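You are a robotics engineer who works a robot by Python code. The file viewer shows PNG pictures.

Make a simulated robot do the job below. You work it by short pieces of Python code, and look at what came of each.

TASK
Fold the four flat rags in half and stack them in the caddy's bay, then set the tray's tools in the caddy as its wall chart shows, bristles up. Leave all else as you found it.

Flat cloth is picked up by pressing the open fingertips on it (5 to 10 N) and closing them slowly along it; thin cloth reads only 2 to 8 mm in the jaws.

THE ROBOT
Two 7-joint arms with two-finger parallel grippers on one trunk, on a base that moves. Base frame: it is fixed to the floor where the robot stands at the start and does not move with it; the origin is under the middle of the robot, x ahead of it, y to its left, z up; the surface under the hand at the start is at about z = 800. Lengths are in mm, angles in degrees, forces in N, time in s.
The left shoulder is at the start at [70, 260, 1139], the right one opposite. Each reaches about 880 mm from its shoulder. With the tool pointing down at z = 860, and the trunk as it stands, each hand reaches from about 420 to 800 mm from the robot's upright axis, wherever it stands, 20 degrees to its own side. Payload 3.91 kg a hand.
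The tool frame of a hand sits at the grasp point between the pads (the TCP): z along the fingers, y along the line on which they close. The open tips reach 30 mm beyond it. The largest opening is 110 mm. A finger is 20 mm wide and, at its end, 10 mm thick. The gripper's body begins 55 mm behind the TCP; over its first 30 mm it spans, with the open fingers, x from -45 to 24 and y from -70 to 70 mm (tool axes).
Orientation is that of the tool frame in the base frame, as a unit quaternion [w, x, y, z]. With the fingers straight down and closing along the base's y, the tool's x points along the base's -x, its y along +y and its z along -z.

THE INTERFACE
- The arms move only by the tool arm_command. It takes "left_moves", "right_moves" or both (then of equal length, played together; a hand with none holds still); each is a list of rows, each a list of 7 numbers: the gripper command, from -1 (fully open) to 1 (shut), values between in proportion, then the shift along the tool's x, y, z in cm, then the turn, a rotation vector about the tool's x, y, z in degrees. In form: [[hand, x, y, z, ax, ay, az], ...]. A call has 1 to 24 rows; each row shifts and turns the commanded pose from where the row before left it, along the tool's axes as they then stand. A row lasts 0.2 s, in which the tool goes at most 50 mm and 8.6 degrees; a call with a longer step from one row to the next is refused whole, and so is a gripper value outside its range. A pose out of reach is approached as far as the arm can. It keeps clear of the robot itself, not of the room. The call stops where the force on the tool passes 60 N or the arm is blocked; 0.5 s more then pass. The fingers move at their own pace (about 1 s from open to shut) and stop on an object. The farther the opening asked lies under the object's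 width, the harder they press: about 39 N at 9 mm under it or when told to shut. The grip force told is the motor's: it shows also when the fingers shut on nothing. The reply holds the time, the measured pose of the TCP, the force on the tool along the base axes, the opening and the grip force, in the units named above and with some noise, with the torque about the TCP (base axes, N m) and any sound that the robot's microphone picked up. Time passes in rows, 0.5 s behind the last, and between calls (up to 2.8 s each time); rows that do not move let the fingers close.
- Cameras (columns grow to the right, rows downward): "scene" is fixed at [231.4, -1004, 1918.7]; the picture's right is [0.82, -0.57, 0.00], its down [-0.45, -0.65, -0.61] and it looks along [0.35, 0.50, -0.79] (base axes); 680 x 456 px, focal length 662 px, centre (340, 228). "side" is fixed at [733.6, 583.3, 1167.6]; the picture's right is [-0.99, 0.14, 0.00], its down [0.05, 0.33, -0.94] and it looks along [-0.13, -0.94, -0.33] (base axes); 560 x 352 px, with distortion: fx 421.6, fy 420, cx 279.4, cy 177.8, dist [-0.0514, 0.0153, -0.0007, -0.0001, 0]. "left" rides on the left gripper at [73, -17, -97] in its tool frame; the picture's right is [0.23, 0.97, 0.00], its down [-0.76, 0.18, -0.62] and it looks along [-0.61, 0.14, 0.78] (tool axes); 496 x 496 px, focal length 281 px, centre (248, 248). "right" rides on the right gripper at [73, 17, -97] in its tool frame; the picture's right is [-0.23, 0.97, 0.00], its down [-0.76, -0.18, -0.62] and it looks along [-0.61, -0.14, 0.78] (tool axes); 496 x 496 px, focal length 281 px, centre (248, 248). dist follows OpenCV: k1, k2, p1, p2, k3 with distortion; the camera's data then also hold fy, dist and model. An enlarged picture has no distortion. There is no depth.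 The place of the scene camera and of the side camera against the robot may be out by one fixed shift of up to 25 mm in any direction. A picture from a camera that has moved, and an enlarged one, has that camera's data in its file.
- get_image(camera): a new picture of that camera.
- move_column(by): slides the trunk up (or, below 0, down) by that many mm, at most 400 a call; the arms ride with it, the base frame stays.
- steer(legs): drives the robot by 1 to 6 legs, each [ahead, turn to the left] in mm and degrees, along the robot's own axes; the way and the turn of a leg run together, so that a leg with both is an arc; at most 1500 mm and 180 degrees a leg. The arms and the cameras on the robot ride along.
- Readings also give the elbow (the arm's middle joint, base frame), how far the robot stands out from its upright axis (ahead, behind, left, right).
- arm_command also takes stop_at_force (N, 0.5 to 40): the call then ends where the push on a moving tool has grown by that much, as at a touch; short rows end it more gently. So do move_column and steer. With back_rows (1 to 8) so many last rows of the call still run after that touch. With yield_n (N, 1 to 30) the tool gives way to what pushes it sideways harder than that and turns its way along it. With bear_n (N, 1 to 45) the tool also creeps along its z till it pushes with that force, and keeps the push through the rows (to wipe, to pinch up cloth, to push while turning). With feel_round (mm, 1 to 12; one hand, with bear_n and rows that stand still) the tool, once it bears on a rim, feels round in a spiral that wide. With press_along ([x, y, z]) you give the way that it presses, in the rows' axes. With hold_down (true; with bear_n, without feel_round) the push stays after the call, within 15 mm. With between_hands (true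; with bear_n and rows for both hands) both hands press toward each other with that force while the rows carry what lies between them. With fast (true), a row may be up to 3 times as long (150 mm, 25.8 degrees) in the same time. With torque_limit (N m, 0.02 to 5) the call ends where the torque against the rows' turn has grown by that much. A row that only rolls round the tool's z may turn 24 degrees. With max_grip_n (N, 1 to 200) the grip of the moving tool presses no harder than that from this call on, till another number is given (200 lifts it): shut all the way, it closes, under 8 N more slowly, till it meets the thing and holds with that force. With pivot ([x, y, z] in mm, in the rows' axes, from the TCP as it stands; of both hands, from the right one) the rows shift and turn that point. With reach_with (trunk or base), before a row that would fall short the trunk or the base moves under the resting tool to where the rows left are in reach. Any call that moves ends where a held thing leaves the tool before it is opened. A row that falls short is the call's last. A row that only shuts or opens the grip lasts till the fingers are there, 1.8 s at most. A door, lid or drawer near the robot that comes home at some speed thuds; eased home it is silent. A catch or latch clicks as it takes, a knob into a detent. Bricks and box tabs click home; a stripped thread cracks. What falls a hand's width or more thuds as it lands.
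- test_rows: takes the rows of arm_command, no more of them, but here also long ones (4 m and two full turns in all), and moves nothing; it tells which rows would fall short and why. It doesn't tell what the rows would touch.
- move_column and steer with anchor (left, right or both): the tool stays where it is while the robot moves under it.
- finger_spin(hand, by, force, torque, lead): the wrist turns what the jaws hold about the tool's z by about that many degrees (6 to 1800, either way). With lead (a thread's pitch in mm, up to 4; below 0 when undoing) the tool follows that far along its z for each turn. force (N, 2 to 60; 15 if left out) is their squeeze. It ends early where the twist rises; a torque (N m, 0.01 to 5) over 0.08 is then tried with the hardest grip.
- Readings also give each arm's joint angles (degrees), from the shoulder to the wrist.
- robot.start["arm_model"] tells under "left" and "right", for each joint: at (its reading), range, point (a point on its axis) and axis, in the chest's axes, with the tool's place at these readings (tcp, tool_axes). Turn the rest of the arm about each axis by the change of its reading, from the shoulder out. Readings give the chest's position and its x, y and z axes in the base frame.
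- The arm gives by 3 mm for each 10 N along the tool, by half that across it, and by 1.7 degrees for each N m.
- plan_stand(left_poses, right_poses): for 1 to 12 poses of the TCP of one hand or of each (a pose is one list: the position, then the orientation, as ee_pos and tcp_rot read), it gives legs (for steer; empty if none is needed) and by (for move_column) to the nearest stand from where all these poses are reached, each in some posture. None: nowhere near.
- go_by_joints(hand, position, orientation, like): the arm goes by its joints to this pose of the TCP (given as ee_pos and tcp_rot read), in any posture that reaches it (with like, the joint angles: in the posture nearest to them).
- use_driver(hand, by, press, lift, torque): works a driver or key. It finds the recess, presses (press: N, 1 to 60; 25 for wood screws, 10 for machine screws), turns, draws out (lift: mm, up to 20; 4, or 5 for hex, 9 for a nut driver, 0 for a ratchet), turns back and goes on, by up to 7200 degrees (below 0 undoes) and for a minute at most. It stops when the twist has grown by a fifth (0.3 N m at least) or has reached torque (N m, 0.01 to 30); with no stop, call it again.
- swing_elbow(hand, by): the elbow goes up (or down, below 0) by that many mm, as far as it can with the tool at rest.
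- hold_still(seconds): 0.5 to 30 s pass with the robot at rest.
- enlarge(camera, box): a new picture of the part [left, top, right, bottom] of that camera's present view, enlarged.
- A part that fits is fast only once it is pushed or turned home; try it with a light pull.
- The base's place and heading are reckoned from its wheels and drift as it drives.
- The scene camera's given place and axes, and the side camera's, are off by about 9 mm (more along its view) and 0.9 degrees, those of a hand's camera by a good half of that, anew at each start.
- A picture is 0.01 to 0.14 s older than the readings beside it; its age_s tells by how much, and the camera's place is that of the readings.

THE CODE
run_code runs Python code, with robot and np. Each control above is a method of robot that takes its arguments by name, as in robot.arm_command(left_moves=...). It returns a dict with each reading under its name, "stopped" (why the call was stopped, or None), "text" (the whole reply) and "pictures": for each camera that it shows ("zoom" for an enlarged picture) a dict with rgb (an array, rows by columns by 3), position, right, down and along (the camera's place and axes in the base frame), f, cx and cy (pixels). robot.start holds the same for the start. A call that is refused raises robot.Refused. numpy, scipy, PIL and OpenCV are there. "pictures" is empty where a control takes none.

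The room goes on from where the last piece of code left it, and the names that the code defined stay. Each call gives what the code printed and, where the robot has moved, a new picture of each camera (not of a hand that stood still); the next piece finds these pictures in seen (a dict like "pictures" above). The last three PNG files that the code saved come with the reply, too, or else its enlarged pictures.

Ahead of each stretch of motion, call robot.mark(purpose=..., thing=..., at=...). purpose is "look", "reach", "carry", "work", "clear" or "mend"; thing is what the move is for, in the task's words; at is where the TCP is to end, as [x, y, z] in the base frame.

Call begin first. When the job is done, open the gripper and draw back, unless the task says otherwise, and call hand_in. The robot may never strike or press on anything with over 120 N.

Request:
begin()

```text
The code runs in /workdir/runs/start0.
time: 0.0
left_ee_pos: [385.2, -37.7, 1148.6]
left_tcp_rot: [0.0, -0.001, 1.0, 0.001]
left_contact_force: [0.0, 0.0, 0.0]
left_moment: [0.0, 0.0, 0.0]
left_grip_width: 110.0
left_gripper_force: 0.0
left_joint angles: [154.6, -6.0, -119.5, 102.4, -34.3, 54.6, -150.2]
left_elbow: [244.0, 194.0, 1470.0]
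right_ee_pos: [353.7, -526.0, 1042.2]
right_tcp_rot: [0.0, 0.002, 1.0, 0.0]
right_contact_force: [0.0, 0.0, 0.0]
right_moment: [0.0, 0.0, 0.0]
right_grip_width: 110.0
right_gripper_force: 0.0
right_joint angles: [-3.9, 125.4, 2.2, 118.5, -69.2, 29.3, 126.2]
right_elbow: [116.0, -568.0, 1356.0]
trunk travel left (down, up): [-649.0, 291.0]
robot x, y, heading: [-3.4, -3.2, 0.2]
stands out: [440.0, 280.0, 320.0, 650.0]
chest position: [0.1, -0.4, 1138.7]
chest axes: [[1.0, 0.0, -0.0001], [0.0, 1.0, 0.0003], [0.0001, -0.0003, 1.0]]
at 0 s; pictures: scene, right, left, side
```

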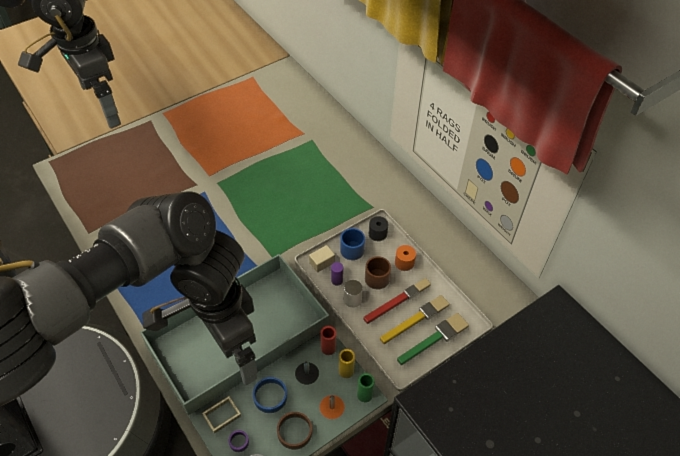

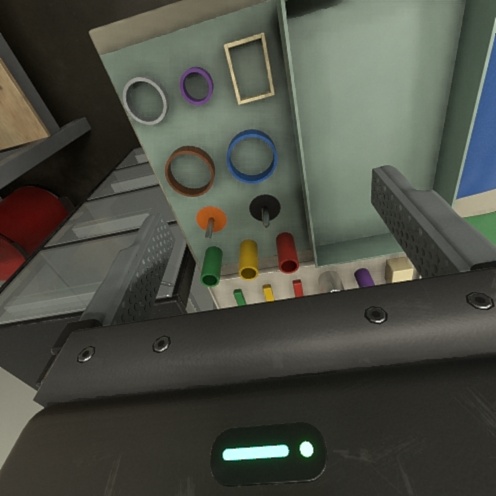

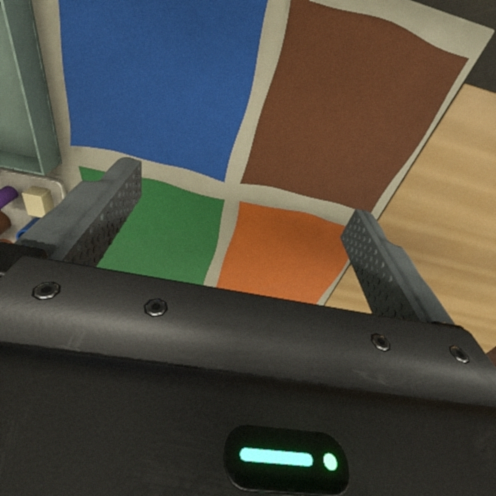

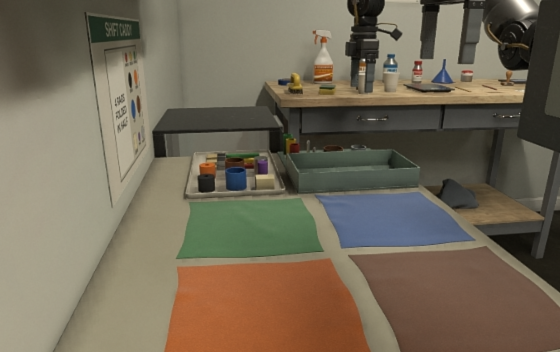

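```python
import numpy as np, cv2
from PIL import Image
print(robot.start.keys())
for k,v in robot.start['pictures'].items():
    print(k,{kk:(vv if kk!='rgb' else vv.shape) for kk,vv in v.items()})
print(robot.start['arm_model'])
def zoom(cam,box,name=None):
    r=robot.enlarge(camera=cam,box=box)
    p=r['pictures']['zoom']
    if name: Image.fromarray(p['rgb']).save(name)
    return p
p=zoom('scene',[400,50,570,260],'a.png'); print({kk:(vv if kk!='rgb' else vv.shape) for kk,vv in p.items()})
p=zoom('scene',[285,195,505,400],'b.png')
p=zoom('scene',[135,245,405,456],'c.png')
```

```text
dict_keys(['stopped', 'text', 'time', 'left_ee_pos', 'left_tcp_rot', 'left_contact_force', 'left_moment', 'left_grip_width', 'left_gripper_force', 'left_joint angles', 'left_elbow', 'right_ee_pos', 'right_tcp_rot', 'right_contact_force', 'right_moment', 'right_grip_width', 'right_gripper_force', 'right_joint angles', 'right_elbow', 'trunk travel left (down, up)', 'robot x, y, heading', 'stands out', 'chest position', 'chest axes', 'pictures', 'arm_model'])
scene {'position': array([  231.4, -1004. ,  1918.7]), 'right': array([ 0.8203, -0.572 ,  0.    ]), 'down': array([-0.4524, -0.6488, -0.6118]), 'along': array([ 0.35  ,  0.5019, -0.791 ]), 'f': 661.7, 'cx': 340.0, 'cy': 228.0, 'age_s': 0.048, 'rgb': (456, 680, 3)}
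right {'position': array([ 281.6, -508.2, 1140.1]), 'right': array([0.2305, 0.973 , 0.    ]), 'down': array([ 0.7603, -0.1801,  0.6242]), 'along': array([ 0.6074, -0.1438, -0.7813]), 'f': 280.7, 'cx': 248.0, 'cy': 248.0, 'age_s': 0.021, 'rgb': (496, 496, 3)}
left {'position': array([ 311.5,  -55.2, 1245.9]), 'right': array([-2.293e-01,  9.734e-01,  5.000e-04]), 'down': array([0.7614, 0.179 , 0.6231]), 'along': array([ 0.6064,  0.1432, -0.7821]), 'f': 280.7, 'cx': 248.0, 'cy': 248.0, 'age_s': 0.027, 'rgb': (496, 496, 3)}
side {'position': array([ 733.6,  583.3, 1167.6]), 'right': array([-0.9901,  0.1404,  0.    ]), 'down': array([ 0.0462,  0.3255, -0.9444]), 'along': array([-0.1326, -0.9351, -0.3287]), 'f': 421.6, 'cx': 279.4, 'cy': 177.8, 'fy': 420.0, 'dist': array([-0.0514,  0.0153, -0.0007, -0.0001,  0.    ]), 'model': 'radial', 'age_s': 0.033, 'rgb': (352, 560, 3)}
{'left': {'at': [154.62, -6.02, -119.52, 102.38, -34.3, 54.61, -150.19], 'range': [[-66.0, 170.0], [-23.0, 147.0], [-147.0, 147.0], [2.0, 144.0], [-84.0, 84.0], [-115.0, 115.0], [-172.0, 172.0]], 'point': [[69.9, 188.1, 0.0], [69.9, 260.5, 0.0], [118.2, 248.6, 102.0], [243.7, 194.0, 330.9], [330.2, -5.9, 245.0], [385.0, -37.2, 200.0], [385.0, -37.1, 145.0]], 'axis': [[0.0, -1.0, 0.0003], [-0.9036, 0.0001, 0.4284], [-0.4261, 0.1047, -0.8986], [0.8084, 0.4899, -0.3262], [-0.5032, 0.2878, -0.8148], [0.4958, 0.8684, 0.0005], [0.0004, -0.0008, 1.0]], 'slides': [False, False, False, False, False, False, False], 'tcp': [385.0, -37.0, 10.0], 'tool_axes': [[-1.0, -0.0015, 0.0004], [-0.0015, 1.0, 0.0008], [-0.0004, 0.0008, -1.0]]}, 'right': {'at': [-3.89, 125.41, 2.17, 118.51, -69.23, 29.34, 126.18], 'range': [[-66.0, 170.0], [-23.0, 147.0], [-147.0, 147.0], [2.0, 144.0], [-84.0, 84.0], [-115.0, 115.0], [-172.0, 172.0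]], 'point': [[69.9, -187.5, 0.1], [69.9, -259.8, 0.2], [74.3, -352.3, 65.8], [115.7, -567.5, 217.8], [330.9, -494.6, 161.5], [353.3, -525.4, 93.9], [353.4, -525.4, 38.9]], 'axis': [[0.0, -1.0, 0.0003], [-0.9977, 0.0, 0.0677], [0.0392, -0.8149, 0.5783], [0.0174, 0.5792, 0.815], [0.5113, -0.7056, 0.4906], [0.8095, 0.5871, 0.0007], [0.0009, 0.0, -1.0]], 'slides': [False, False, False, False, False, False, False], 'tcp': [353.5, -525.4, -96.1], 'tool_axes': [[-1.0, 0.0039, -0.0009], [0.0039, 1.0, 0.0], [0.0009, 0.0, -1.0]]}}
{'position': array([  231.4, -1004. ,  1918.7]), 'right': array([ 0.8203, -0.572 ,  0.    ]), 'down': array([-0.4524, -0.6488, -0.6118]), 'along': array([ 0.35  ,  0.5019, -0.791 ]), 'f': 1436.8, 'cx': 25.1, 'cy': 386.5, 'age_s': 0.048, 'rgb': (456, 680, 3)}
at 0 s; pictures: a.png, b.png, c.png
```

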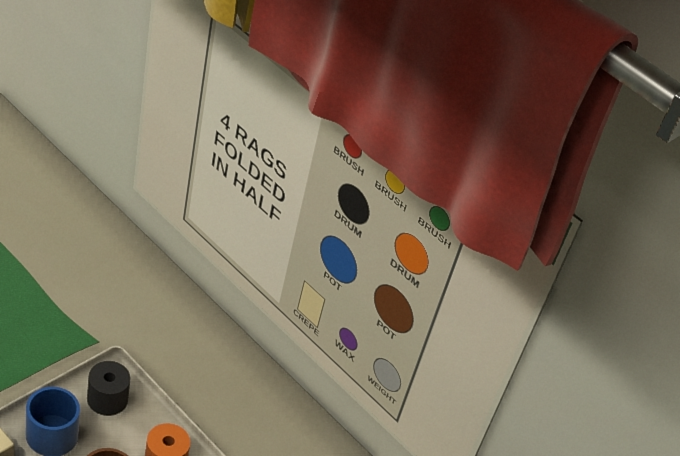

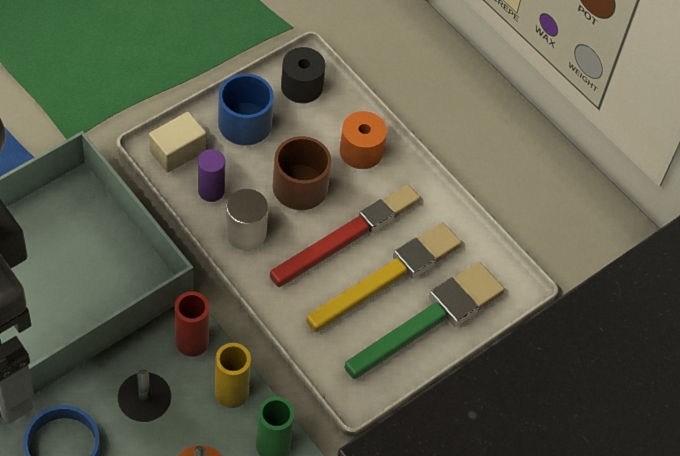

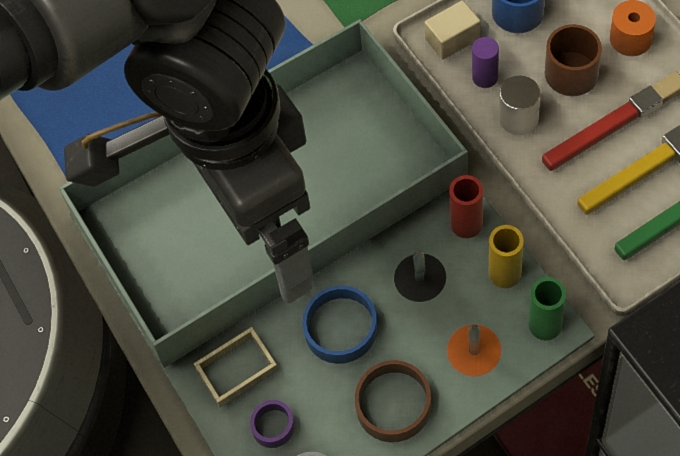

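```python
p=zoom('side',[80,10,170,210],'a.png')
p=zoom('side',[180,120,430,210],'b.png')
p=zoom('right',[90,10,340,320],'c.png')
```

```text
at 0 s; pictures: a.png, b.png, c.png
```

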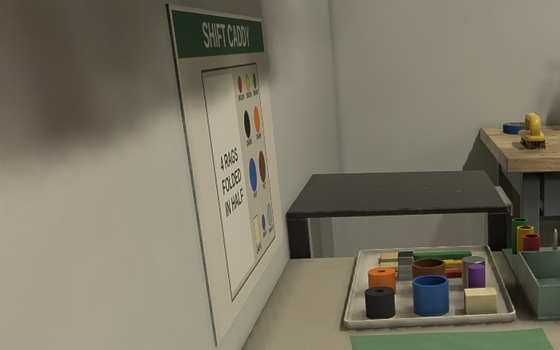

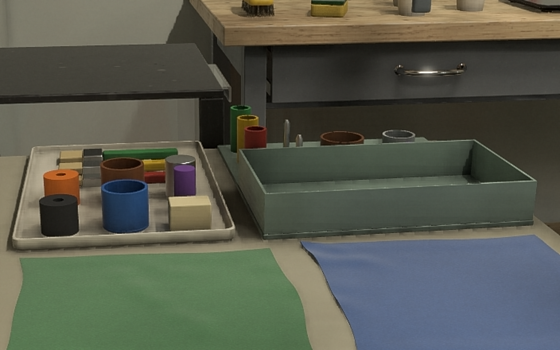

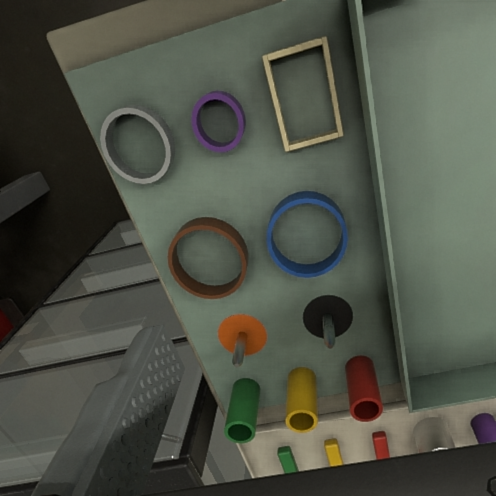

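```python
def ray(p,u,v):
    if 'dist' in p and p.get('dist') is not None:
        K=np.array([[p['f'],0,p['cx']],[0,p.get('fy',p['f']),p['cy']],[0,0,1]])
        x,y=cv2.undistortPoints(np.array([[[u,v]]],float),K,np.array(p['dist']))[0,0]
    else:
        x=(u-p['cx'])/p['f']; y=(v-p['cy'])/p.get('fy',p['f'])
    d=np.array(p['along'])+x*np.array(p['right'])+y*np.array(p['down'])
    return np.array(p['position'],float),d/np.linalg.norm(d)
def onz(p,u,v,z):
    o,d=ray(p,u,v); return o+d*(z-o[2])/d[2]
def proj(p,P):
    P=np.asarray(P,float); q=P-np.array(p['position'])
    z=q@np.array(p['along']); x=q@np.array(p['right'])/z; y=q@np.array(p['down'])/z
    if 'dist' in p and p.get('dist') is not None:
        k1,k2,p1,p2,k3=p['dist']; r2=x*x+y*y; k=1+k1*r2+k2*r2**2+k3*r2**3
        x,y=x*k+2*p1*x*y+p2*(r2+2*x*x), y*k+p1*(r2+2*y*y)+2*p2*x*y
    return np.stack([p['cx']+p['f']*x,p['cy']+p.get('fy',p['f'])*y],-1)
def tri(*obs):
    A=np.zeros((3,3));b=np.zeros(3);L=[]
    for p,u,v in obs:
        o,d=ray(p,u,v);M=np.eye(3)-np.outer(d,d);A+=M;b+=M@o;L.append((o,M))
    X=np.linalg.solve(A,b)
    return X,[round(float(np.linalg.norm(M@(X-o))),1) for o,M in L]
def ortho(p,z,xr,yr,s=1.0,grid=50,name=None):
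    # up = +x , left = +y
    xs=np.arange(xr[1],xr[0],-1/s); ys=np.arange(yr[1],yr[0],-1/s)
    X,Y=np.meshgrid(xs,ys,indexing='ij')
    P=np.stack([X,Y,np.full_like(X,z)],-1)
    uv=proj(p,P).astype(np.float32)
    im=cv2.remap(p['rgb'],uv[...,0]-0.5,uv[...,1]-0.5,cv2.INTER_CUBIC)
    im=np.ascontiguousarray(im)
    if grid:
        ov=im.copy()
        for x in np.arange(np.ceil(xr[0]/grid)*grid,xr[1],grid):
            r=int(round((xr[1]-x)*s)); cv2.line(ov,(0,r),(im.shape[1],r),(255,255,255),1); cv2.putText(im,str(int(x)),(2,r-2),0,0.4,(255,255,0),1); cv2.putText(ov,str(int(x)),(2,r-2),0,0.4,(255,255,0),1)
        for y in np.arange(np.ceil(yr[0]/grid)*grid,yr[1],grid):
            c=int(round((yr[1]-y)*s)); cv2.line(ov,(c,0),(c,im.shape[0]),(255,255,255),1); cv2.putText(im,str(int(y)),(c+2,12),0,0.4,(255,255,0),1); cv2.putText(ov,str(int(y)),(c+2,12),0,0.4,(255,255,0),1)
        im=cv2.addWeighted(im,0.72,ov,0.28,0)
    if name: Image.fromarray(im).save(name)
    return im
S0=robot.start['pictures']
ortho(S0['scene'],800,(150,1000),(-800,350),1.0,name='a.png')
ortho(S0['left'],800,(150,1000),(-800,350),1.0,name='b.png')
ortho(S0['side'],800,(150,1000),(-800,350),1.0,name='c.png');
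```

```text
at 0 s; pictures: a.png, b.png, c.png
```

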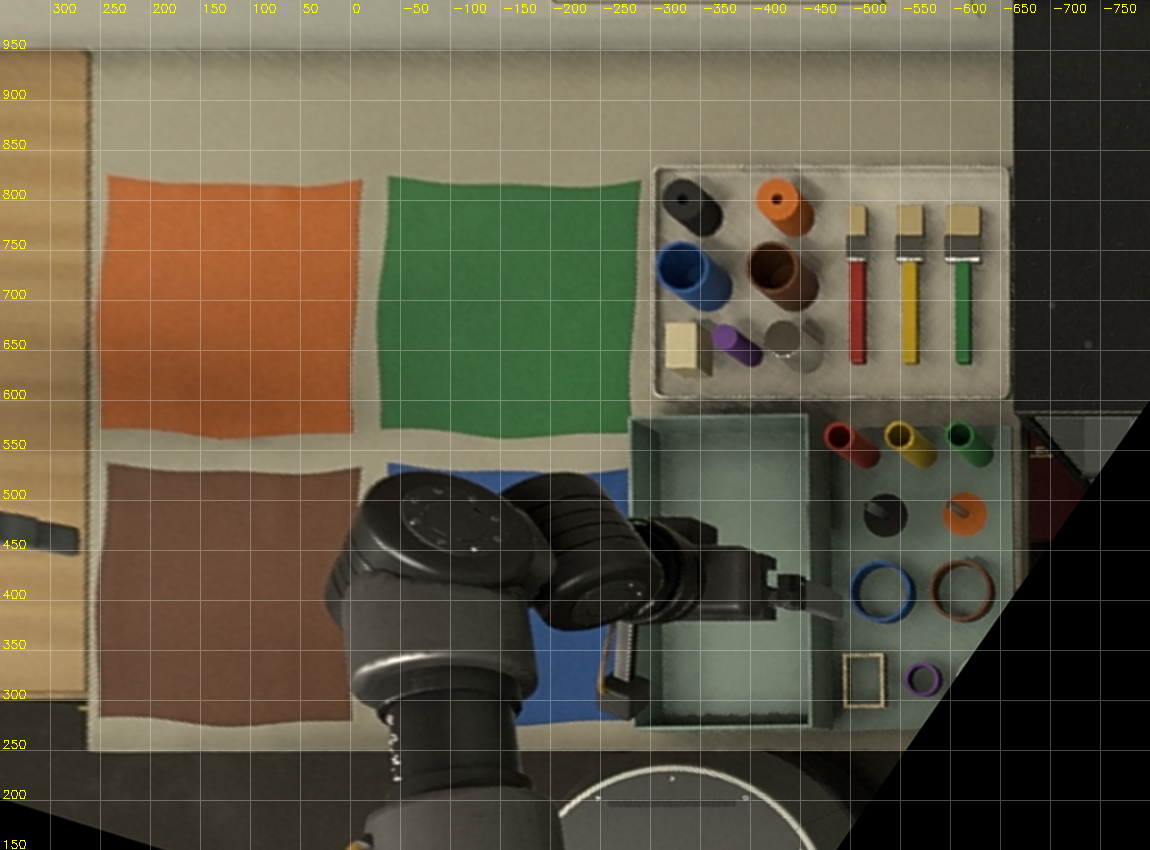

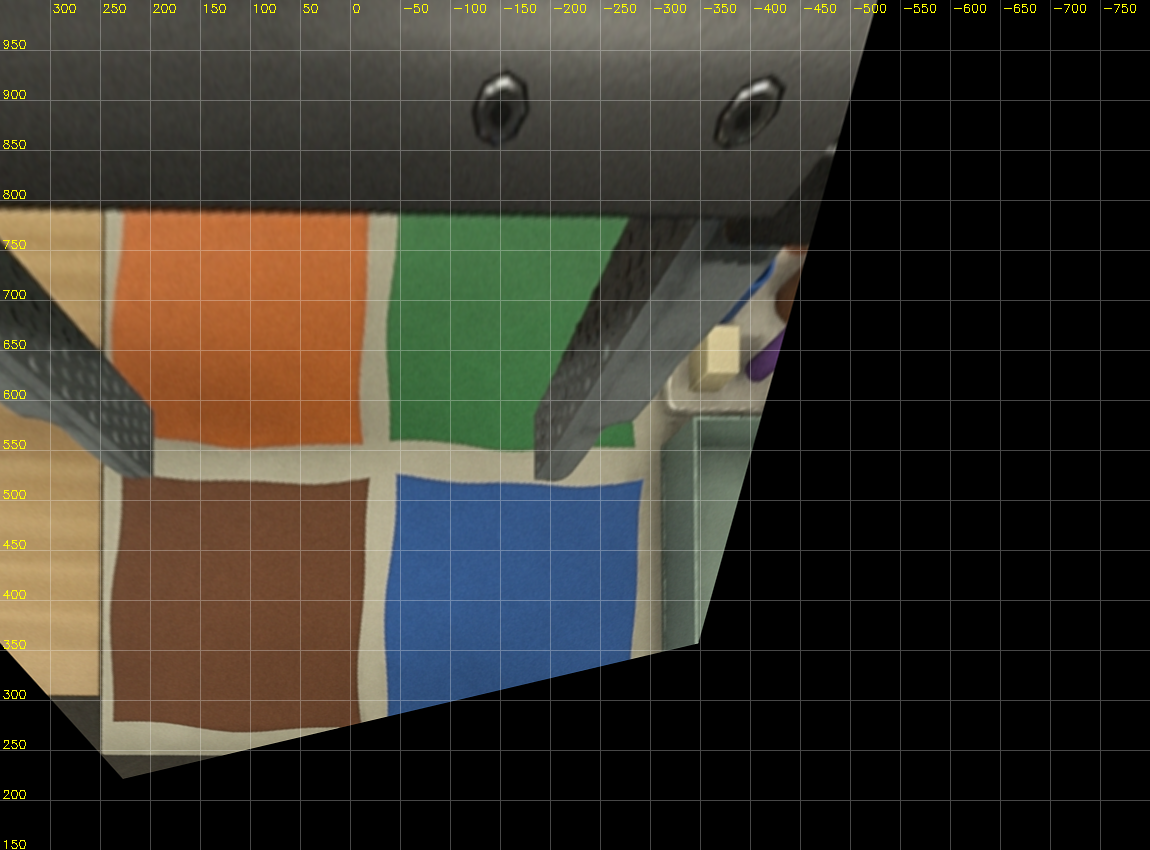

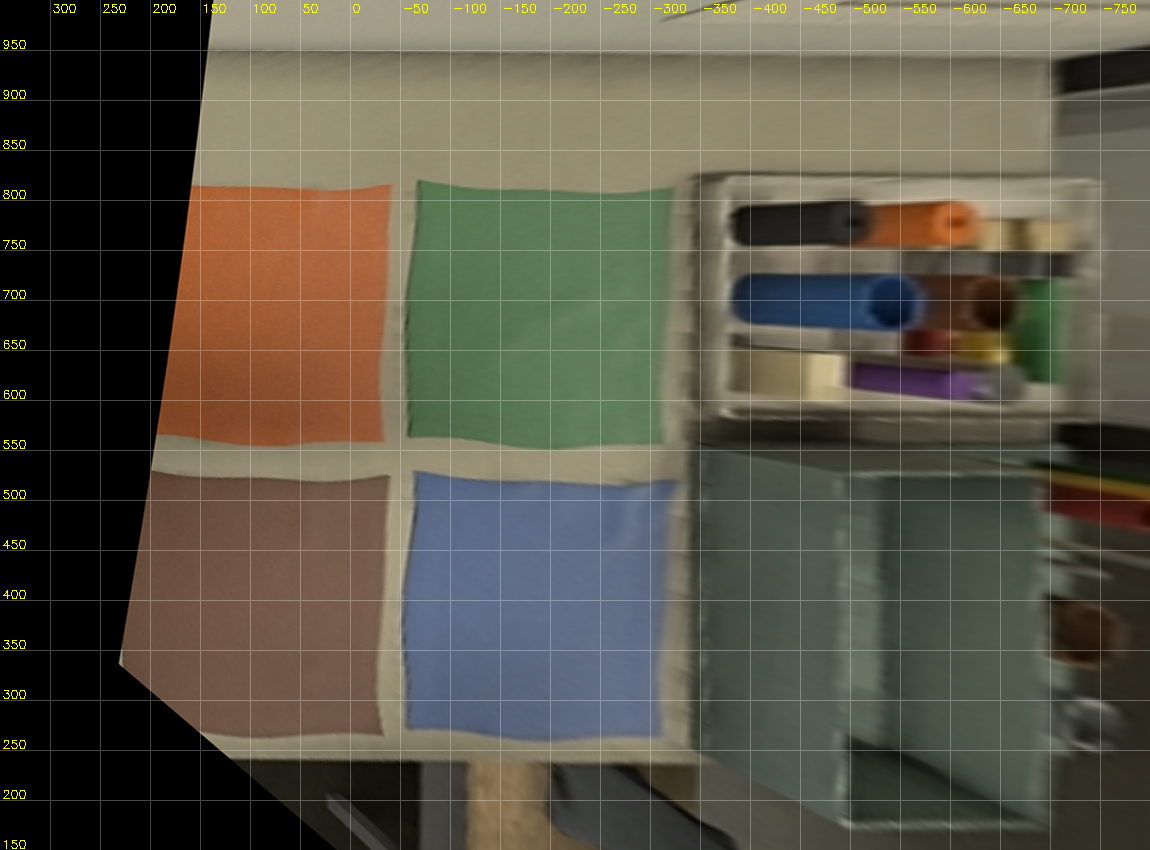

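```python
p=zoom('scene',[0,230,340,456],'a.png')
p=zoom('scene',[300,280,560,456],'b.png')
p=zoom('side',[300,0,560,260],'c.png')
```

```text
at 0 s; pictures: a.png, b.png, c.png
```

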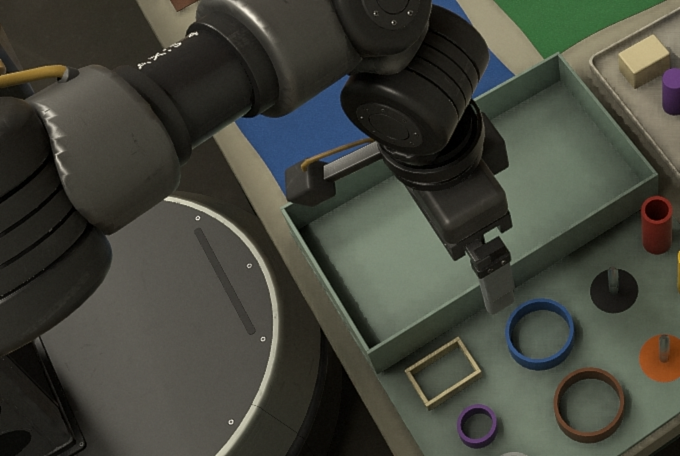

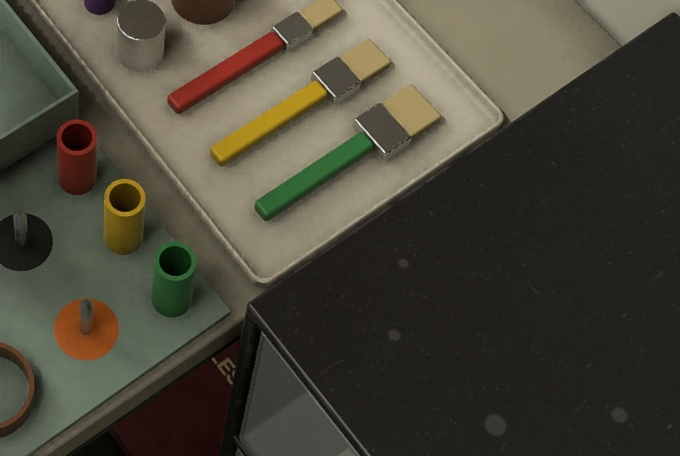

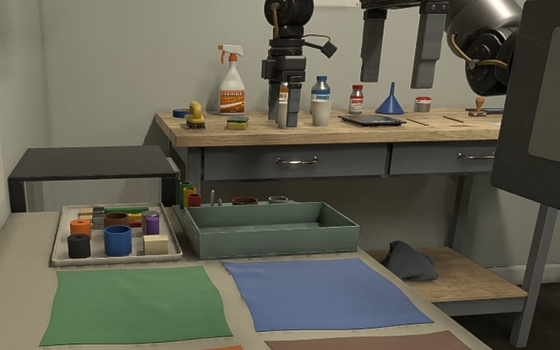

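```python
p=zoom('right',[0,0,250,330],'a.png')
p=zoom('left',[230,0,496,240],'b.png')
p=zoom('scene',[0,0,340,228],'c.png')
```

```text
at 0 s; pictures: a.png, b.png, c.png
```

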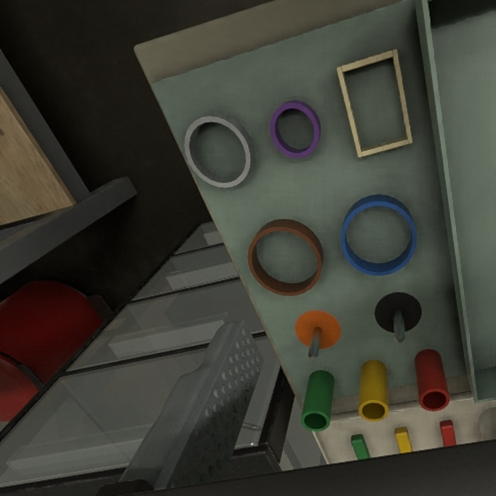

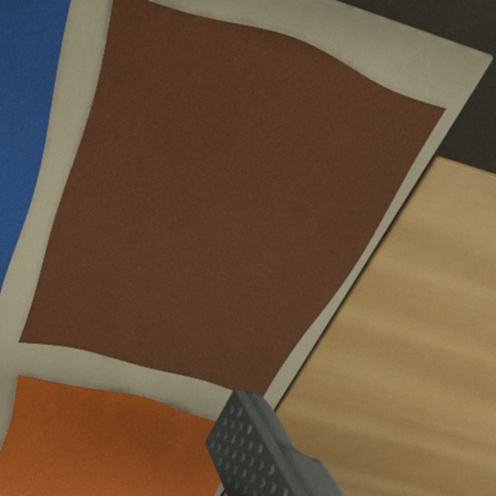

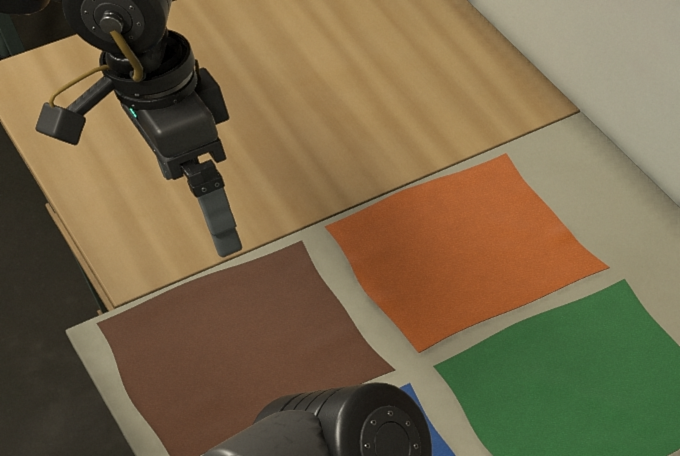

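```python
from scipy.spatial.transform import Rotation as Rot
from scipy.optimize import least_squares
AM=robot.start['arm_model']
def q2R(q): return Rot.from_quat([q[1],q[2],q[3],q[0]]).as_matrix()
def R2q(R):
    x,y,z,w=Rot.from_matrix(R).as_quat(); return [float(w),float(x),float(y),float(z)]
def Rax(ax,deg): 
    ax=np.array(ax,float); return Rot.from_rotvec(ax/np.linalg.norm(ax)*np.radians(deg)).as_matrix()
RD=np.diag([-1.,1,-1])
def down(yaw=0): return Rax([0,0,1],yaw)@RD
def fk(h,q):
    m=AM[h]; R=np.eye(3); t=np.zeros(3); pts=[]
    for i in range(7):
        a=np.array(m['axis'][i]); p=np.array(m['point'][i])
        pts.append(R@p+t)
        Ri=Rax(a,q[i]-m['at'][i]); t=t+R@(p-Ri@p); R=R@Ri
    return R@np.array(m['tcp'])+t, R@np.array(m['tool_axes']).T, np.array(pts)
def pose(P,R): return [float(x) for x in P]+R2q(R)
def ps(L=None,Rr=None):
    kw={}
    if L: kw['left_poses']=L
    if Rr: kw['right_poses']=Rr
    r=robot.plan_stand(**kw); print(r['text'])
bayL=[pose([520,-440,930],down(0)),pose([520,-365,850],down(0))]
bayR=[pose([320,-440,930],down(0)),pose([320,-365,850],down(0))]
ps(bayL,bayR)
ps(bayL+[pose([495,-163,830],down(0))],bayR+[pose([295,-163,830],down(0))])
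ps(bayL+[pose([780,-163,830],down(0))],bayR+[pose([580,-163,830],down(0))])
ps(bayL+[pose([780,113,830],down(0))],bayR+[pose([580,113,830],down(0))])
ps([pose([680,213,830],down(90))],[pose([680,13,830],down(90))])
ps(None,[pose([785,-460,830],down(0)),pose([785,-350,830],down(0)),pose([320,-620,830],down(0))])
ps([pose([930,100,830],down(0))],[pose([930,-100,830],down(0))])
# base ring
sc=S0['scene']
for z in (200,250,300,350):
    print(z,[np.round(np.hypot(*onz(sc,u,v,z)[:2])) for u,v in [(86,329),(115,342),(135,372),(138,400),(128,432),(110,455)]], np.round(onz(sc,172,385,z)))
p=zoom('scene',[320,380,430,456],'a.png')
```

```text
legs: [[0.0, -78.7], [382.4, 0.0], [0.0, 78.7]]
by: -200.0
legs: [[0.0, -26.6], [167.7, 0.0], [0.0, -33.4]]
by: 200.0
legs: None
by: None
legs: None
by: None
legs: [[0.0, -26.6], [167.7, 0.0], [0.0, 41.6]]
by: 0.0
legs: [[0.0, -26.6], [167.7, 0.0], [0.0, 41.6]]
by: 0.0
legs: None
by: None
200 [np.float64(264.0), np.float64(248.0), np.float64(227.0), np.float64(216.0), np.float64(207.0), np.float64(198.0)] [295. -99. 200.]
250 [np.float64(239.0), np.float64(234.0), np.float64(229.0), np.float64(229.0), np.float64(228.0), np.float64(222.0)] [ 293. -125.  250.]
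300 [np.float64(217.0), np.float64(225.0), np.float64(235.0), np.float64(244.0), np.float64(249.0), np.float64(246.0)] [ 291. -151.  300.]
350 [np.float64(198.0), np.float64(220.0), np.float64(245.0), np.float64(261.0), np.float64(271.0), np.float64(270.0)] [ 289. -178.  350.]
at 0 s; pictures: scene, side, a.png
```

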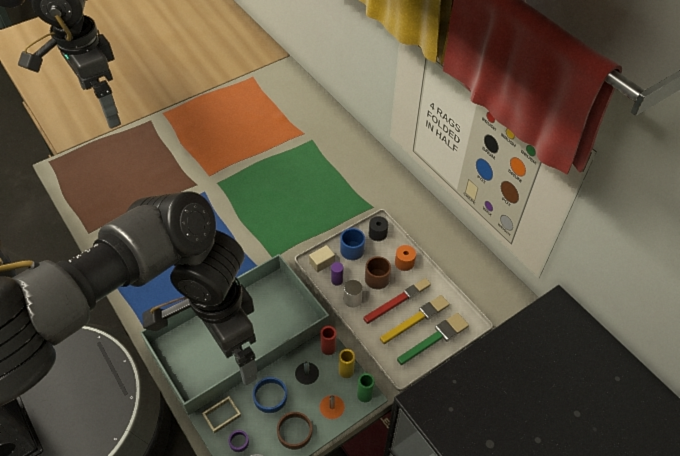

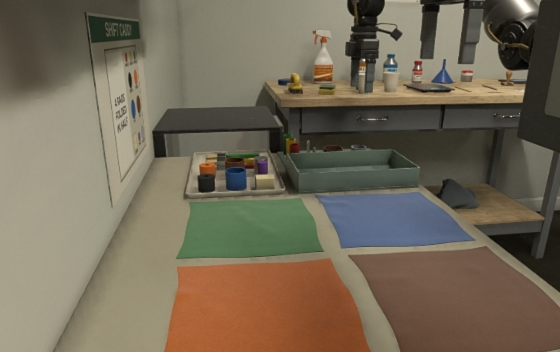

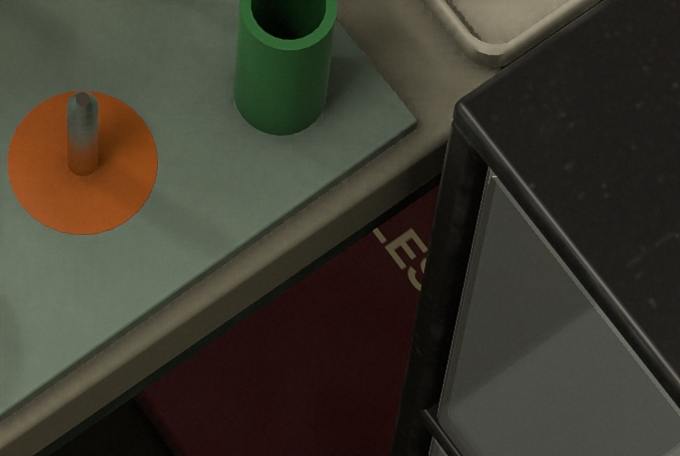

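```python
ST=dict(robot.start)
def upd(r):
    for k,v in r.items():
        if k not in('pictures','text'): ST[k]=v
    return r
def cur(h): return np.array(ST[h+'_ee_pos'],float), q2R(ST[h+'_tcp_rot'])
def gcmd(w): return float(np.clip(1-2*w/110.,-1,1))
def row(P0,R0,P1,R1,w):
    d=R0.T@(np.array(P1)-P0)/10; rv=np.degrees(Rot.from_matrix(R0.T@R1).as_rotvec())
    return [gcmd(w)]+[float(x) for x in d]+[float(x) for x in rv]
def rows_from(h,seq,start=None):
    P,R=start if start is not None else cur(h); out=[]
    for P1,R1,w in seq:
        out.append(row(P,R,P1,R1,w)); P,R=np.array(P1,float),R1
    return out
def emu(P,R,base):
    # pose as seen from a robot at base=(x,y,heading,dz), put before the robot as it stands
    bx,by,bh=ST['robot x, y, heading']
    Rr=Rax([0,0,1],bh-base[2])
    return Rr@(np.array(P,float)-[base[0],base[1],base[3]])+[bx,by,0], Rr@R
def trial(seqL,seqR,bases,show=True):
    kw={}
    if seqL: kw['left_moves']=rows_from('left',[emu(P,R,b)+(w,) for (P,R,w),b in zip(seqL,bases)])
    if seqR: kw['right_moves']=rows_from('right',[emu(P,R,b)+(w,) for (P,R,w),b in zip(seqR,bases)])
    r=robot.test_rows(**kw)
    if show: print(r['text'])
    return r
def pair(C,ang,half,tilt=0,yl=0,yr=0):
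    # ang: direction (deg) from right hand to left hand; yl/yr: 0 -> camera toward the right hand's side, 180 -> toward the left's
    u=np.array([np.cos(np.radians(ang)),np.sin(np.radians(ang)),0])
    T=Rax(u,tilt)
    return (np.array(C)+half*u, T@down(ang+yl)), (np.array(C)-half*u, T@down(ang+yr))
def trialpair(steps,yl=0,yr=0,half=100):
    L=[];Rr=[];B=[]
    for C,ang,tilt,b in steps:
        l,r=pair(C,ang,half,tilt,yl,yr); L.append(l+(60,)); Rr.append(r+(60,)); B.append(b)
    return trial(L,Rr,B)
b0=(0,0,0,0)
r=trialpair([([395,-100,1000],70,0,b0),([395,113,950],90,0,b0),([395,113,830],90,0,b0),([395,113,1000],90,0,b0)])
print(r.keys())
```

```text
right hand would fall short: row 1, 2, 3, 4 (row 1: joint 2, 4 at its end (1 is at the shoulder); short by 6.0 mm and 1.0 degrees; the last pose is in reach with the trunk moved by 250.0 mm; with reach_with the robot looks for a place from which the rows are in reach)
dict_keys(['stopped', 'text', 'right hand would fall short', 'pictures'])
at 0 s; pictures: scene, side
```

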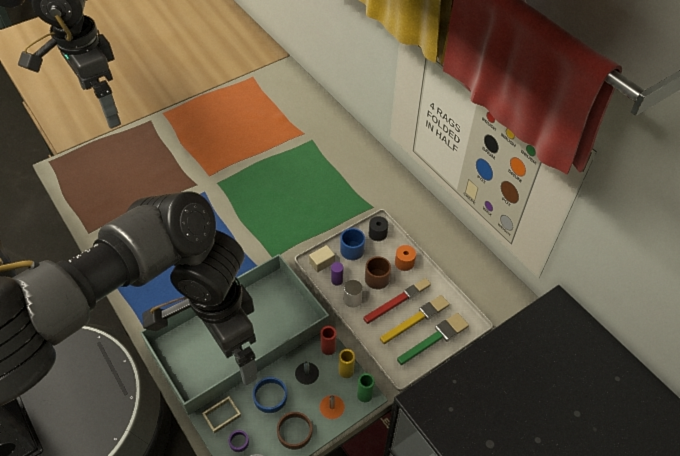

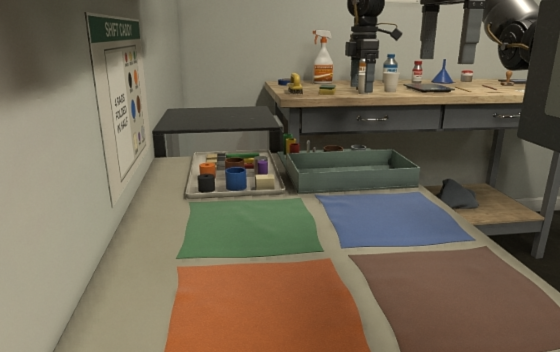

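```python
def _R(a,th):
    c,s=np.cos(th),np.sin(th); K=np.array([[0,-a[2],a[1]],[a[2],0,-a[0]],[-a[1],a[0],0]])
    return np.eye(3)+s*K+(1-c)*K@K
MD={h:dict(ax=np.array(AM[h]['axis'])/np.linalg.norm(AM[h]['axis'],axis=1)[:,None],pt=np.array(AM[h]['point']),at=np.array(AM[h]['at']),rg=np.array(AM[h]['range']),tcp=np.array(AM[h]['tcp']),TA=np.array(AM[h]['tool_axes']).T) for h in('left','right')}
def fkJ(h,q):
    m=MD[h]; R=np.eye(3); t=np.zeros(3); pts=np.zeros((7,3)); axs=np.zeros((7,3))
    for i in range(7):
        p=m['pt'][i]; pts[i]=R@p+t; axs[i]=R@m['ax'][i]
        Ri=_R(m['ax'][i],np.radians(q[i]-m['at'][i])); t=t+R@(p-Ri@p); R=R@Ri
    P=R@m['tcp']+t
    J=np.vstack([np.cross(axs,P-pts).T,axs.T*300])
    return P,R@m['TA'],pts,J
def margin(h,q,n=7):
    rg=MD[h]['rg']; return float(np.min(np.minimum(q-rg[:,0],rg[:,1]-q)[:n]))
def ik(h,P,R,q0,it=60,free7=False,gain=1.0):
    q=np.array(q0,float); rg=MD[h]['rg'].copy()
    if free7: rg[6]=[-1e4,1e4]
    for k in range(it):
        p,r,pts,J=fkJ(h,q)
        e=np.r_[P-p,Rot.from_matrix(R@r.T).as_rotvec()*300]
        n=np.linalg.norm(e)
        if n>80: e*=80/n
        Ji=J.T@np.linalg.inv(J@J.T+np.eye(6)*25)
        g=np.exp(-(q-rg[:,0])/10)-np.exp(-(rg[:,1]-q)/10)
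        g=g/(np.linalg.norm(g)+0.02)*0.08*gain*(k<it-6)
        dq=Ji@e+(np.eye(7)-Ji@J)@g
        q=np.clip(q+np.degrees(dq),rg[:,0],rg[:,1])
    p,r,pts,J=fkJ(h,q)
    return q,np.linalg.norm(P-p)+5*np.degrees(Rot.from_matrix(R@r.T).magnitude()),pts
seedsR=[MD['right']['at'],[60,60,-60,90,-30,30,0],[120,20,-100,100,-30,50,0],[30,80,-30,60,-60,30,0],[60,60,60,90,30,30,0]]
for s in seedsR:
    q,e,pts=ik('right',np.array([500,-150,-309.]),down(0),s,free7=True); print(np.round(q),round(e,1),np.round(pts[3]),round(margin('right',q,6)))
for s in seedsR+[MD['left']['at']]:
    q,e,pts=ik('left',np.array([500,150,-309.]),down(0),s,free7=True); print(np.round(q),round(e,1),np.round(pts[3]),round(margin('left',q,6)))
```

```text
[-66. 147.  54. 109. -55.   5. 178.] 208.2 [ 380. -445.  118.] 0
[ 103.   17. -122.  104.  -60.    6.  175.] 0.0 [ 433. -346.   70.] 24
[ 104.   17. -122.  104.  -60.    6. -185.] 0.0 [ 433. -346.   70.] 24
[ 103.   17. -122.  104.  -60.    6.  175.] 0.0 [ 433. -346.   70.] 24
[118. -23. 147. 109.  40.   9. 206.] 182.5 [ 395. -127.  144.] 0
[-66. 147.  54. 109. -55.   5. 178.] 209.0 [380. 446. 118.] 0
[ 103.   17. -122.  104.  -60.    6.  175.] 0.0 [433. 346.  70.] 24
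[ 104.   17. -122.  104.  -60.    6. -185.] 0.0 [433. 346.  70.] 24
[ 103.   17. -122.  104.  -60.    6.  175.] 0.0 [433. 346.  70.] 24
[118. -23. 147. 109.  40.   9. 206.] 184.0 [395. 128. 144.] 0
[ 104.   17. -122.  104.  -60.    6. -185.] 0.0 [433. 346.  70.] 24
at 0 s; pictures: none, as the robot has not moved
```

```python
import time
t0=time.time()
qF=[103,17,-122,104,-60,6,0]
for dz in (-309,-180,-450):
    print('dz',dz); print('     '+' '.join('%4d'%y for y in range(300,-701,-100)))
    for x in range(700,99,-100):
        s='%4d '%x
        for y in range(300,-701,-100):
            q,e,_=ik('right',np.array([x,y,dz],float),down(0),qF,it=35,free7=True)
            s+=('%4d '%margin('right',q,6)) if e<1 else '   . '
        print(s)
print(time.time()-t0)
```

```text
dz -309
      300  200  100    0 -100 -200 -300 -400 -500 -600 -700
 700    .    .    .    .    .    8    9    .    .    .    . 
 600    .    .    .   12   21   21   20   18   16   11    . 
 500    .    .    4   19   24   22   20   18   16   14   14 
 400    .    .    5   18   21   15   14   15   11    9   10 
 300    .    .    1   12    3    .    .    1    3    0    1 
 200    .    .    .    .    .    .    .    .    0    7    6 
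 100    .    .    .    .    .    .    .    .    .   16   20 
dz -180
      300  200  100    0 -100 -200 -300 -400 -500 -600 -700
 700    .    .    .    .    .    3    2    .    .    .    . 
 600    .    .    .   12   20   19   16   13    9    .    . 
 500    .    .    5   19   24   22   17   12    7    4    1 
 400    .    .    7   21   17   10    9    9    0    .    . 
 300    .    .    4   13    .    .    .    .    .    .    . 
 200    .    .    .    1    .    .    .    .    .    .    0 
 100    .    .    .    .    .    .    .    .    .    6   12 
dz -450
      300  200  100    0 -100 -200 -300 -400 -500 -600 -700
 700    .    .    .    .    .    .    .    .    .    .    . 
 600    .    .    .    4   21   23   24   25   25    .    . 
 500    .    .    1   17   24   25   25   26   26   27   10 
 400    .    .    5   18   23   23   24   25   27   28   29 
 300    .    .    2   13   20   14   13   19   29   33   34 
 200    .    .    .    3    9    1    1    7   19   34   37 
 100    .    .    .    .    .    .    .    3   14   15   14 
1.7257957458496094
at 0 s; pictures: none, as the robot has not moved
```

```python
def big(p,name,k=2,step=50):
    im=cv2.resize(p['rgb'],None,fx=k,fy=k,interpolation=cv2.INTER_CUBIC)
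    Image.fromarray(im).save(name)
ortho(S0['right'],803,(230,700),(-700,-250),2.0,name='a.png')
ortho(S0['right'],858,(230,700),(-700,-250),2.0,name='b.png')
zc=zoom('scene',[130,240,410,456])
ortho(zc,858,(230,700),(-700,-250),2.0,name='c.png');
```

```text
at 0 s; pictures: a.png, b.png, c.png
```

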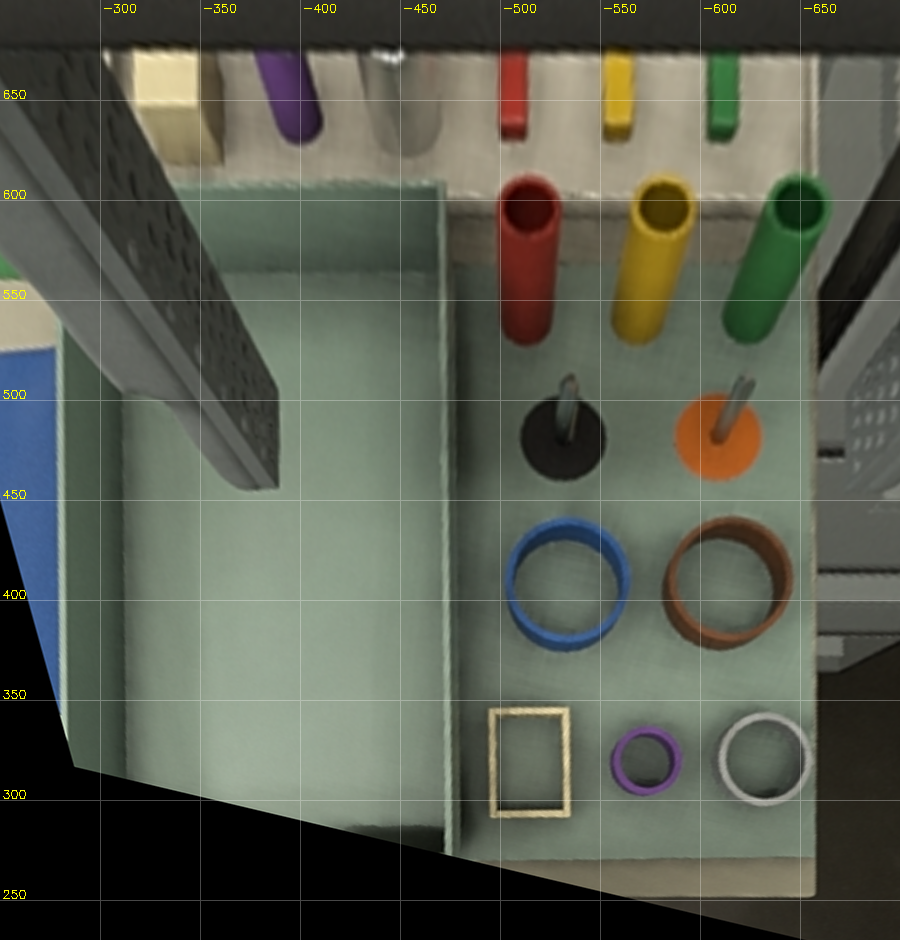

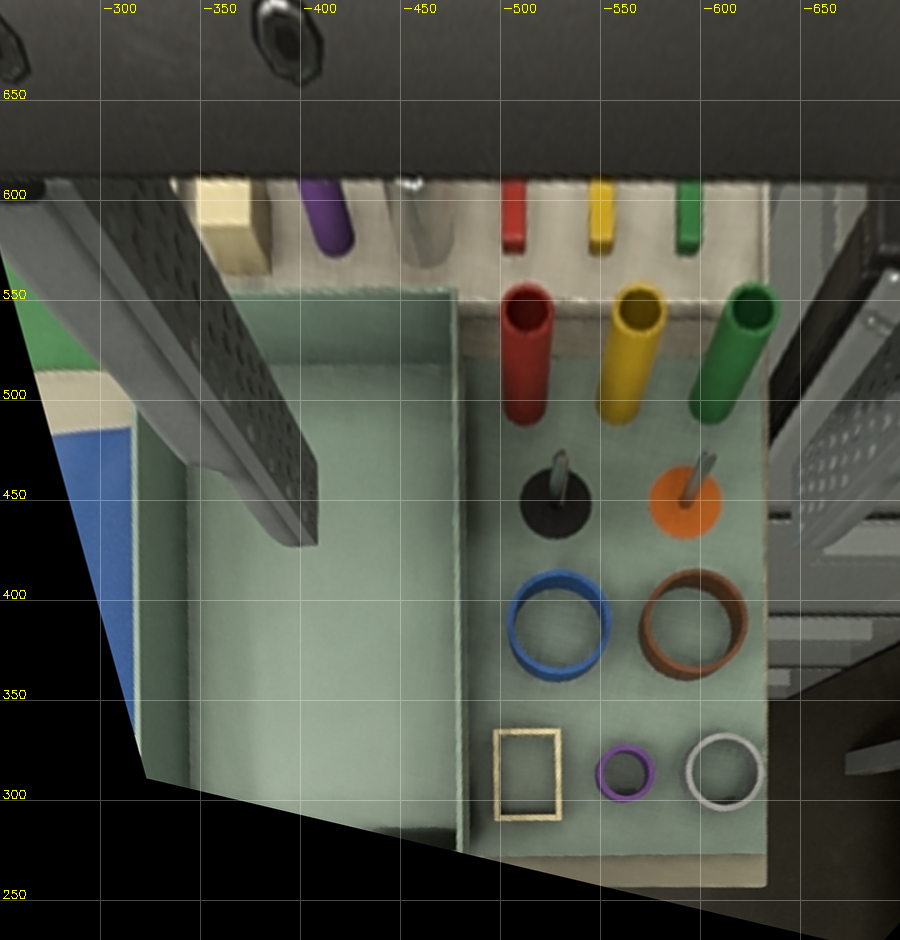

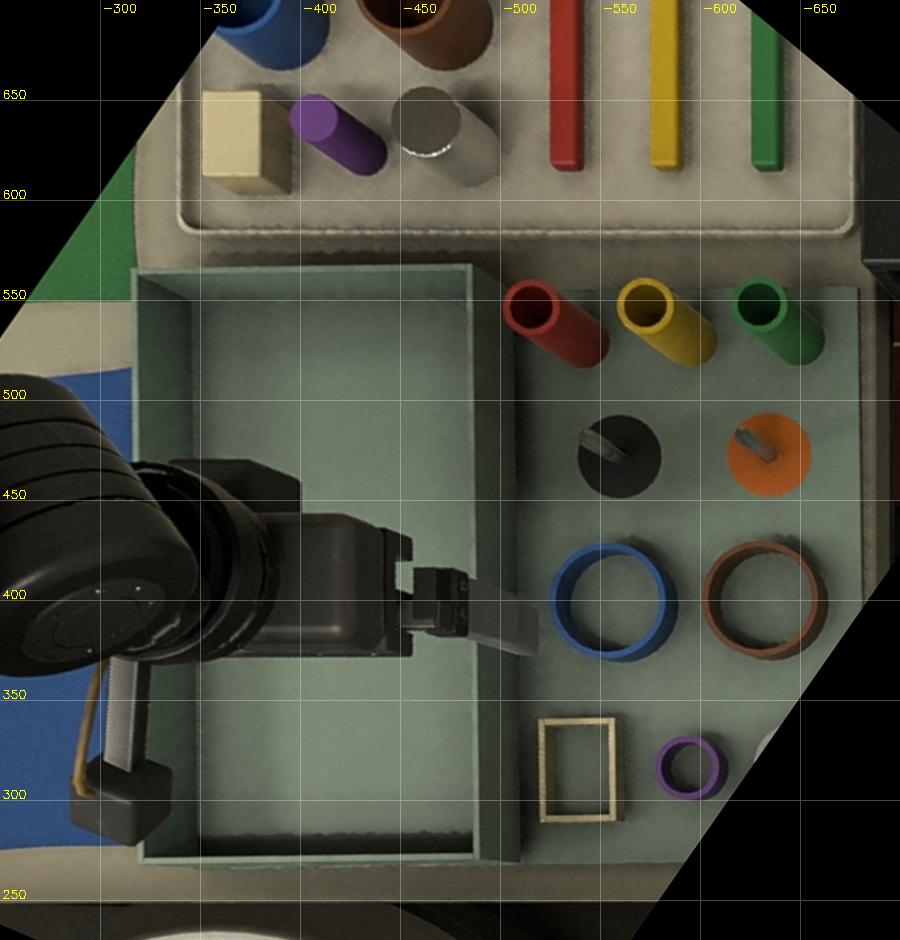

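```python
def onx(p,u,v,x):
    o,d=ray(p,u,v); return o+d*(x-o[0])/d[0]
for x in (820,860,900):
    print(x,[np.round(onx(sc,u,v,x)) for u,v in [(640,100),(570,172),(445,72),(435,60),(370,15)]])
print('cabinet corner',tri((sc,395,398),(S0['side'],282,128)), tri((sc,558,286),(S0['side'],153,131)))
def tochest(P,R,b):
    Rr=Rax([0,0,1],-b[2]); return Rr@(np.array(P,float)-[b[0],b[1],1138.7+b[3]]),Rr@R
def marg(h,P,R,b,q0=None):
    p,r=tochest(P,R,b); q,e,pts=ik(h,p,r,qF if q0 is None else q0,it=35,free7=True)
    q[6]=(q[6]+180)%360-180
    return (margin(h,q) if e<1 else -e),q,Rax([0,0,1],b[2])@pts[3]+[b[0],b[1],1138.7+b[3]]
def tipC(x,y,z,tilt):  # TCP for a fingertip place; tilt>0 leans the body toward +y
    return np.array([x,y+30*np.sin(np.radians(tilt)),z+30*np.cos(np.radians(tilt))])
bayseq=[(tipC(418,-465,930,15),0,-15),(tipC(418,-365,823,30),0,-30),(tipC(418,-350,900,20),0,-20)]
def pm(seq,b,yl=180,yr=180,half=100):
    m=[]
    for C,ang,tilt in seq:
        l,r=pair(C,ang,half,tilt,yl,yr); m+= [marg('left',*l,b)[0],marg('right',*r,b)[0]]
    return np.round(m)
print(pair([0,0,0],0,100,-30,180,180)[0][1][:,2])
for bx in (0,50,100):
  for dz in (0,100):
    for th in (-35,-42,-50):
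        print(bx,dz,th,pm(bayseq,(bx,0,th,dz)))
```

```text
820 [array([ 820., -736., 1430.]), array([ 820., -691., 1273.]), array([ 820., -438., 1270.]), array([ 820., -414., 1277.]), array([ 820., -247., 1262.])]
860 [array([ 860., -718., 1396.]), array([ 860., -670., 1229.]), array([ 860., -400., 1226.]), array([ 860., -373., 1233.]), array([ 860., -196., 1218.])]
900 [array([ 900., -700., 1363.]), array([ 900., -649., 1185.]), array([ 900., -361., 1182.]), array([ 900., -333., 1189.]), array([ 900., -145., 1173.])]
cabinet corner (array([ 552.36263497, -689.83623356,  886.23899946]), [7.6, 7.6]) (array([ 937.13831945, -691.37333893,  888.37690128]), [2.1, 2.1])
[ 0.        -0.5       -0.8660254]
0 0 -35 [ 1. 19. 37. 10. 31. 19.]
0 0 -42 [16. 20. 37.  5. 31. 12.]
0 0 -50 [ 26.  18.  36. -10.  29.   5.]
0 100 -35 [-4. 19. 35.  9. 31. 17.]
0 100 -42 [16. 19. 42.  4. 32. 11.]
0 100 -50 [ 28.  18.  42. -13.  32.   4.]
50 0 -35 [ 3. 19. 35. 11. 29. 16.]
50 0 -42 [16. 20. 36.  6. 31. 15.]
50 0 -50 [27. 21. 35.  1. 29.  9.]
50 100 -35 [ 2. 18. 34.  9. 29. 17.]
50 100 -42 [16. 19. 40.  6. 32. 13.]
50 100 -50 [28. 20. 41.  1. 31.  7.]
100 0 -35 [ 3. 13. 31. 10. 26.  5.]
100 0 -42 [15. 20. 35.  7. 31. 12.]
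100 0 -50 [27. 22. 31.  3. 30. 12.]
100 100 -35 [ 3. 16. 32.  8. 26. 11.]
100 100 -42 [15. 19. 39.  6. 31. 14.]
100 100 -50 [27. 20. 39.  2. 30.  9.]
at 0 s; pictures: none, as the robot has not moved
```

```python
rags=dict(blue=(395,-163),brown=(395,113),green=(680,-163),orange=(680,113))
for nm,(x,y) in rags.items():
    for ang in (0,90):
        for bx in (0,80):
            best=[]
            for dz in (0,80,160):
                res=[(min(pm([([x,y,830],ang,0),([x,y,1000],ang,0)],(bx,0,th,dz))),th) for th in range(-45,25,5)]
                best.append((dz,)+tuple(int(v) for v in max(res))+(int(res[1][0]),))
            print(nm,ang,bx,best)
```

```text
blue 0 0 [(0, 16, -25, 7), (80, 15, -25, 7), (160, 18, -25, 7)]
blue 0 80 [(0, 8, -35, 7), (80, 8, -40, 8), (160, 10, -35, 8)]
blue 90 0 [(0, 24, -15, -9), (80, 23, -15, -17), (160, 23, -15, 3)]
blue 90 80 [(0, 9, -20, -104), (80, 9, -20, -117), (160, 12, -20, -65)]
brown 0 0 [(0, 9, 20, -376), (80, 9, 15, -391), (160, 10, 15, -387)]
brown 0 80 [(0, 2, 20, -371), (80, 3, 20, -365), (160, 2, 20, -367)]
brown 90 0 [(0, 20, 10, -503), (80, 20, 10, -422), (160, 23, 10, -322)]
brown 90 80 [(0, 5, 15, -392), (80, 4, 15, -536), (160, 8, 15, -377)]
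green 0 0 [(0, -265, -35, -337), (80, -310, -30, -380), (160, -302, -30, -336)]
green 0 80 [(0, 1, -30, -185), (80, -9, -30, -224), (160, -137, -30, -289)]
green 90 0 [(0, -162, -10, -422), (80, -224, -10, -934), (160, -322, -5, -576)]
green 90 80 [(0, 16, -10, -293), (80, 18, -15, -302), (160, 12, -10, -337)]
orange 0 0 [(0, -296, -10, -662), (80, -318, -10, -713), (160, -369, -10, -761)]
orange 0 80 [(0, -76, -5, -551), (80, -109, -5, -594), (160, -178, -5, -649)]
orange 90 0 [(0, -66, 5, -698), (80, -152, 5, -665), (160, -330, 0, -991)]
orange 90 80 [(0, 18, 10, -575), (80, 20, 10, -590), (160, 18, 10, -580)]
at 0 s; pictures: none, as the robot has not moved
```

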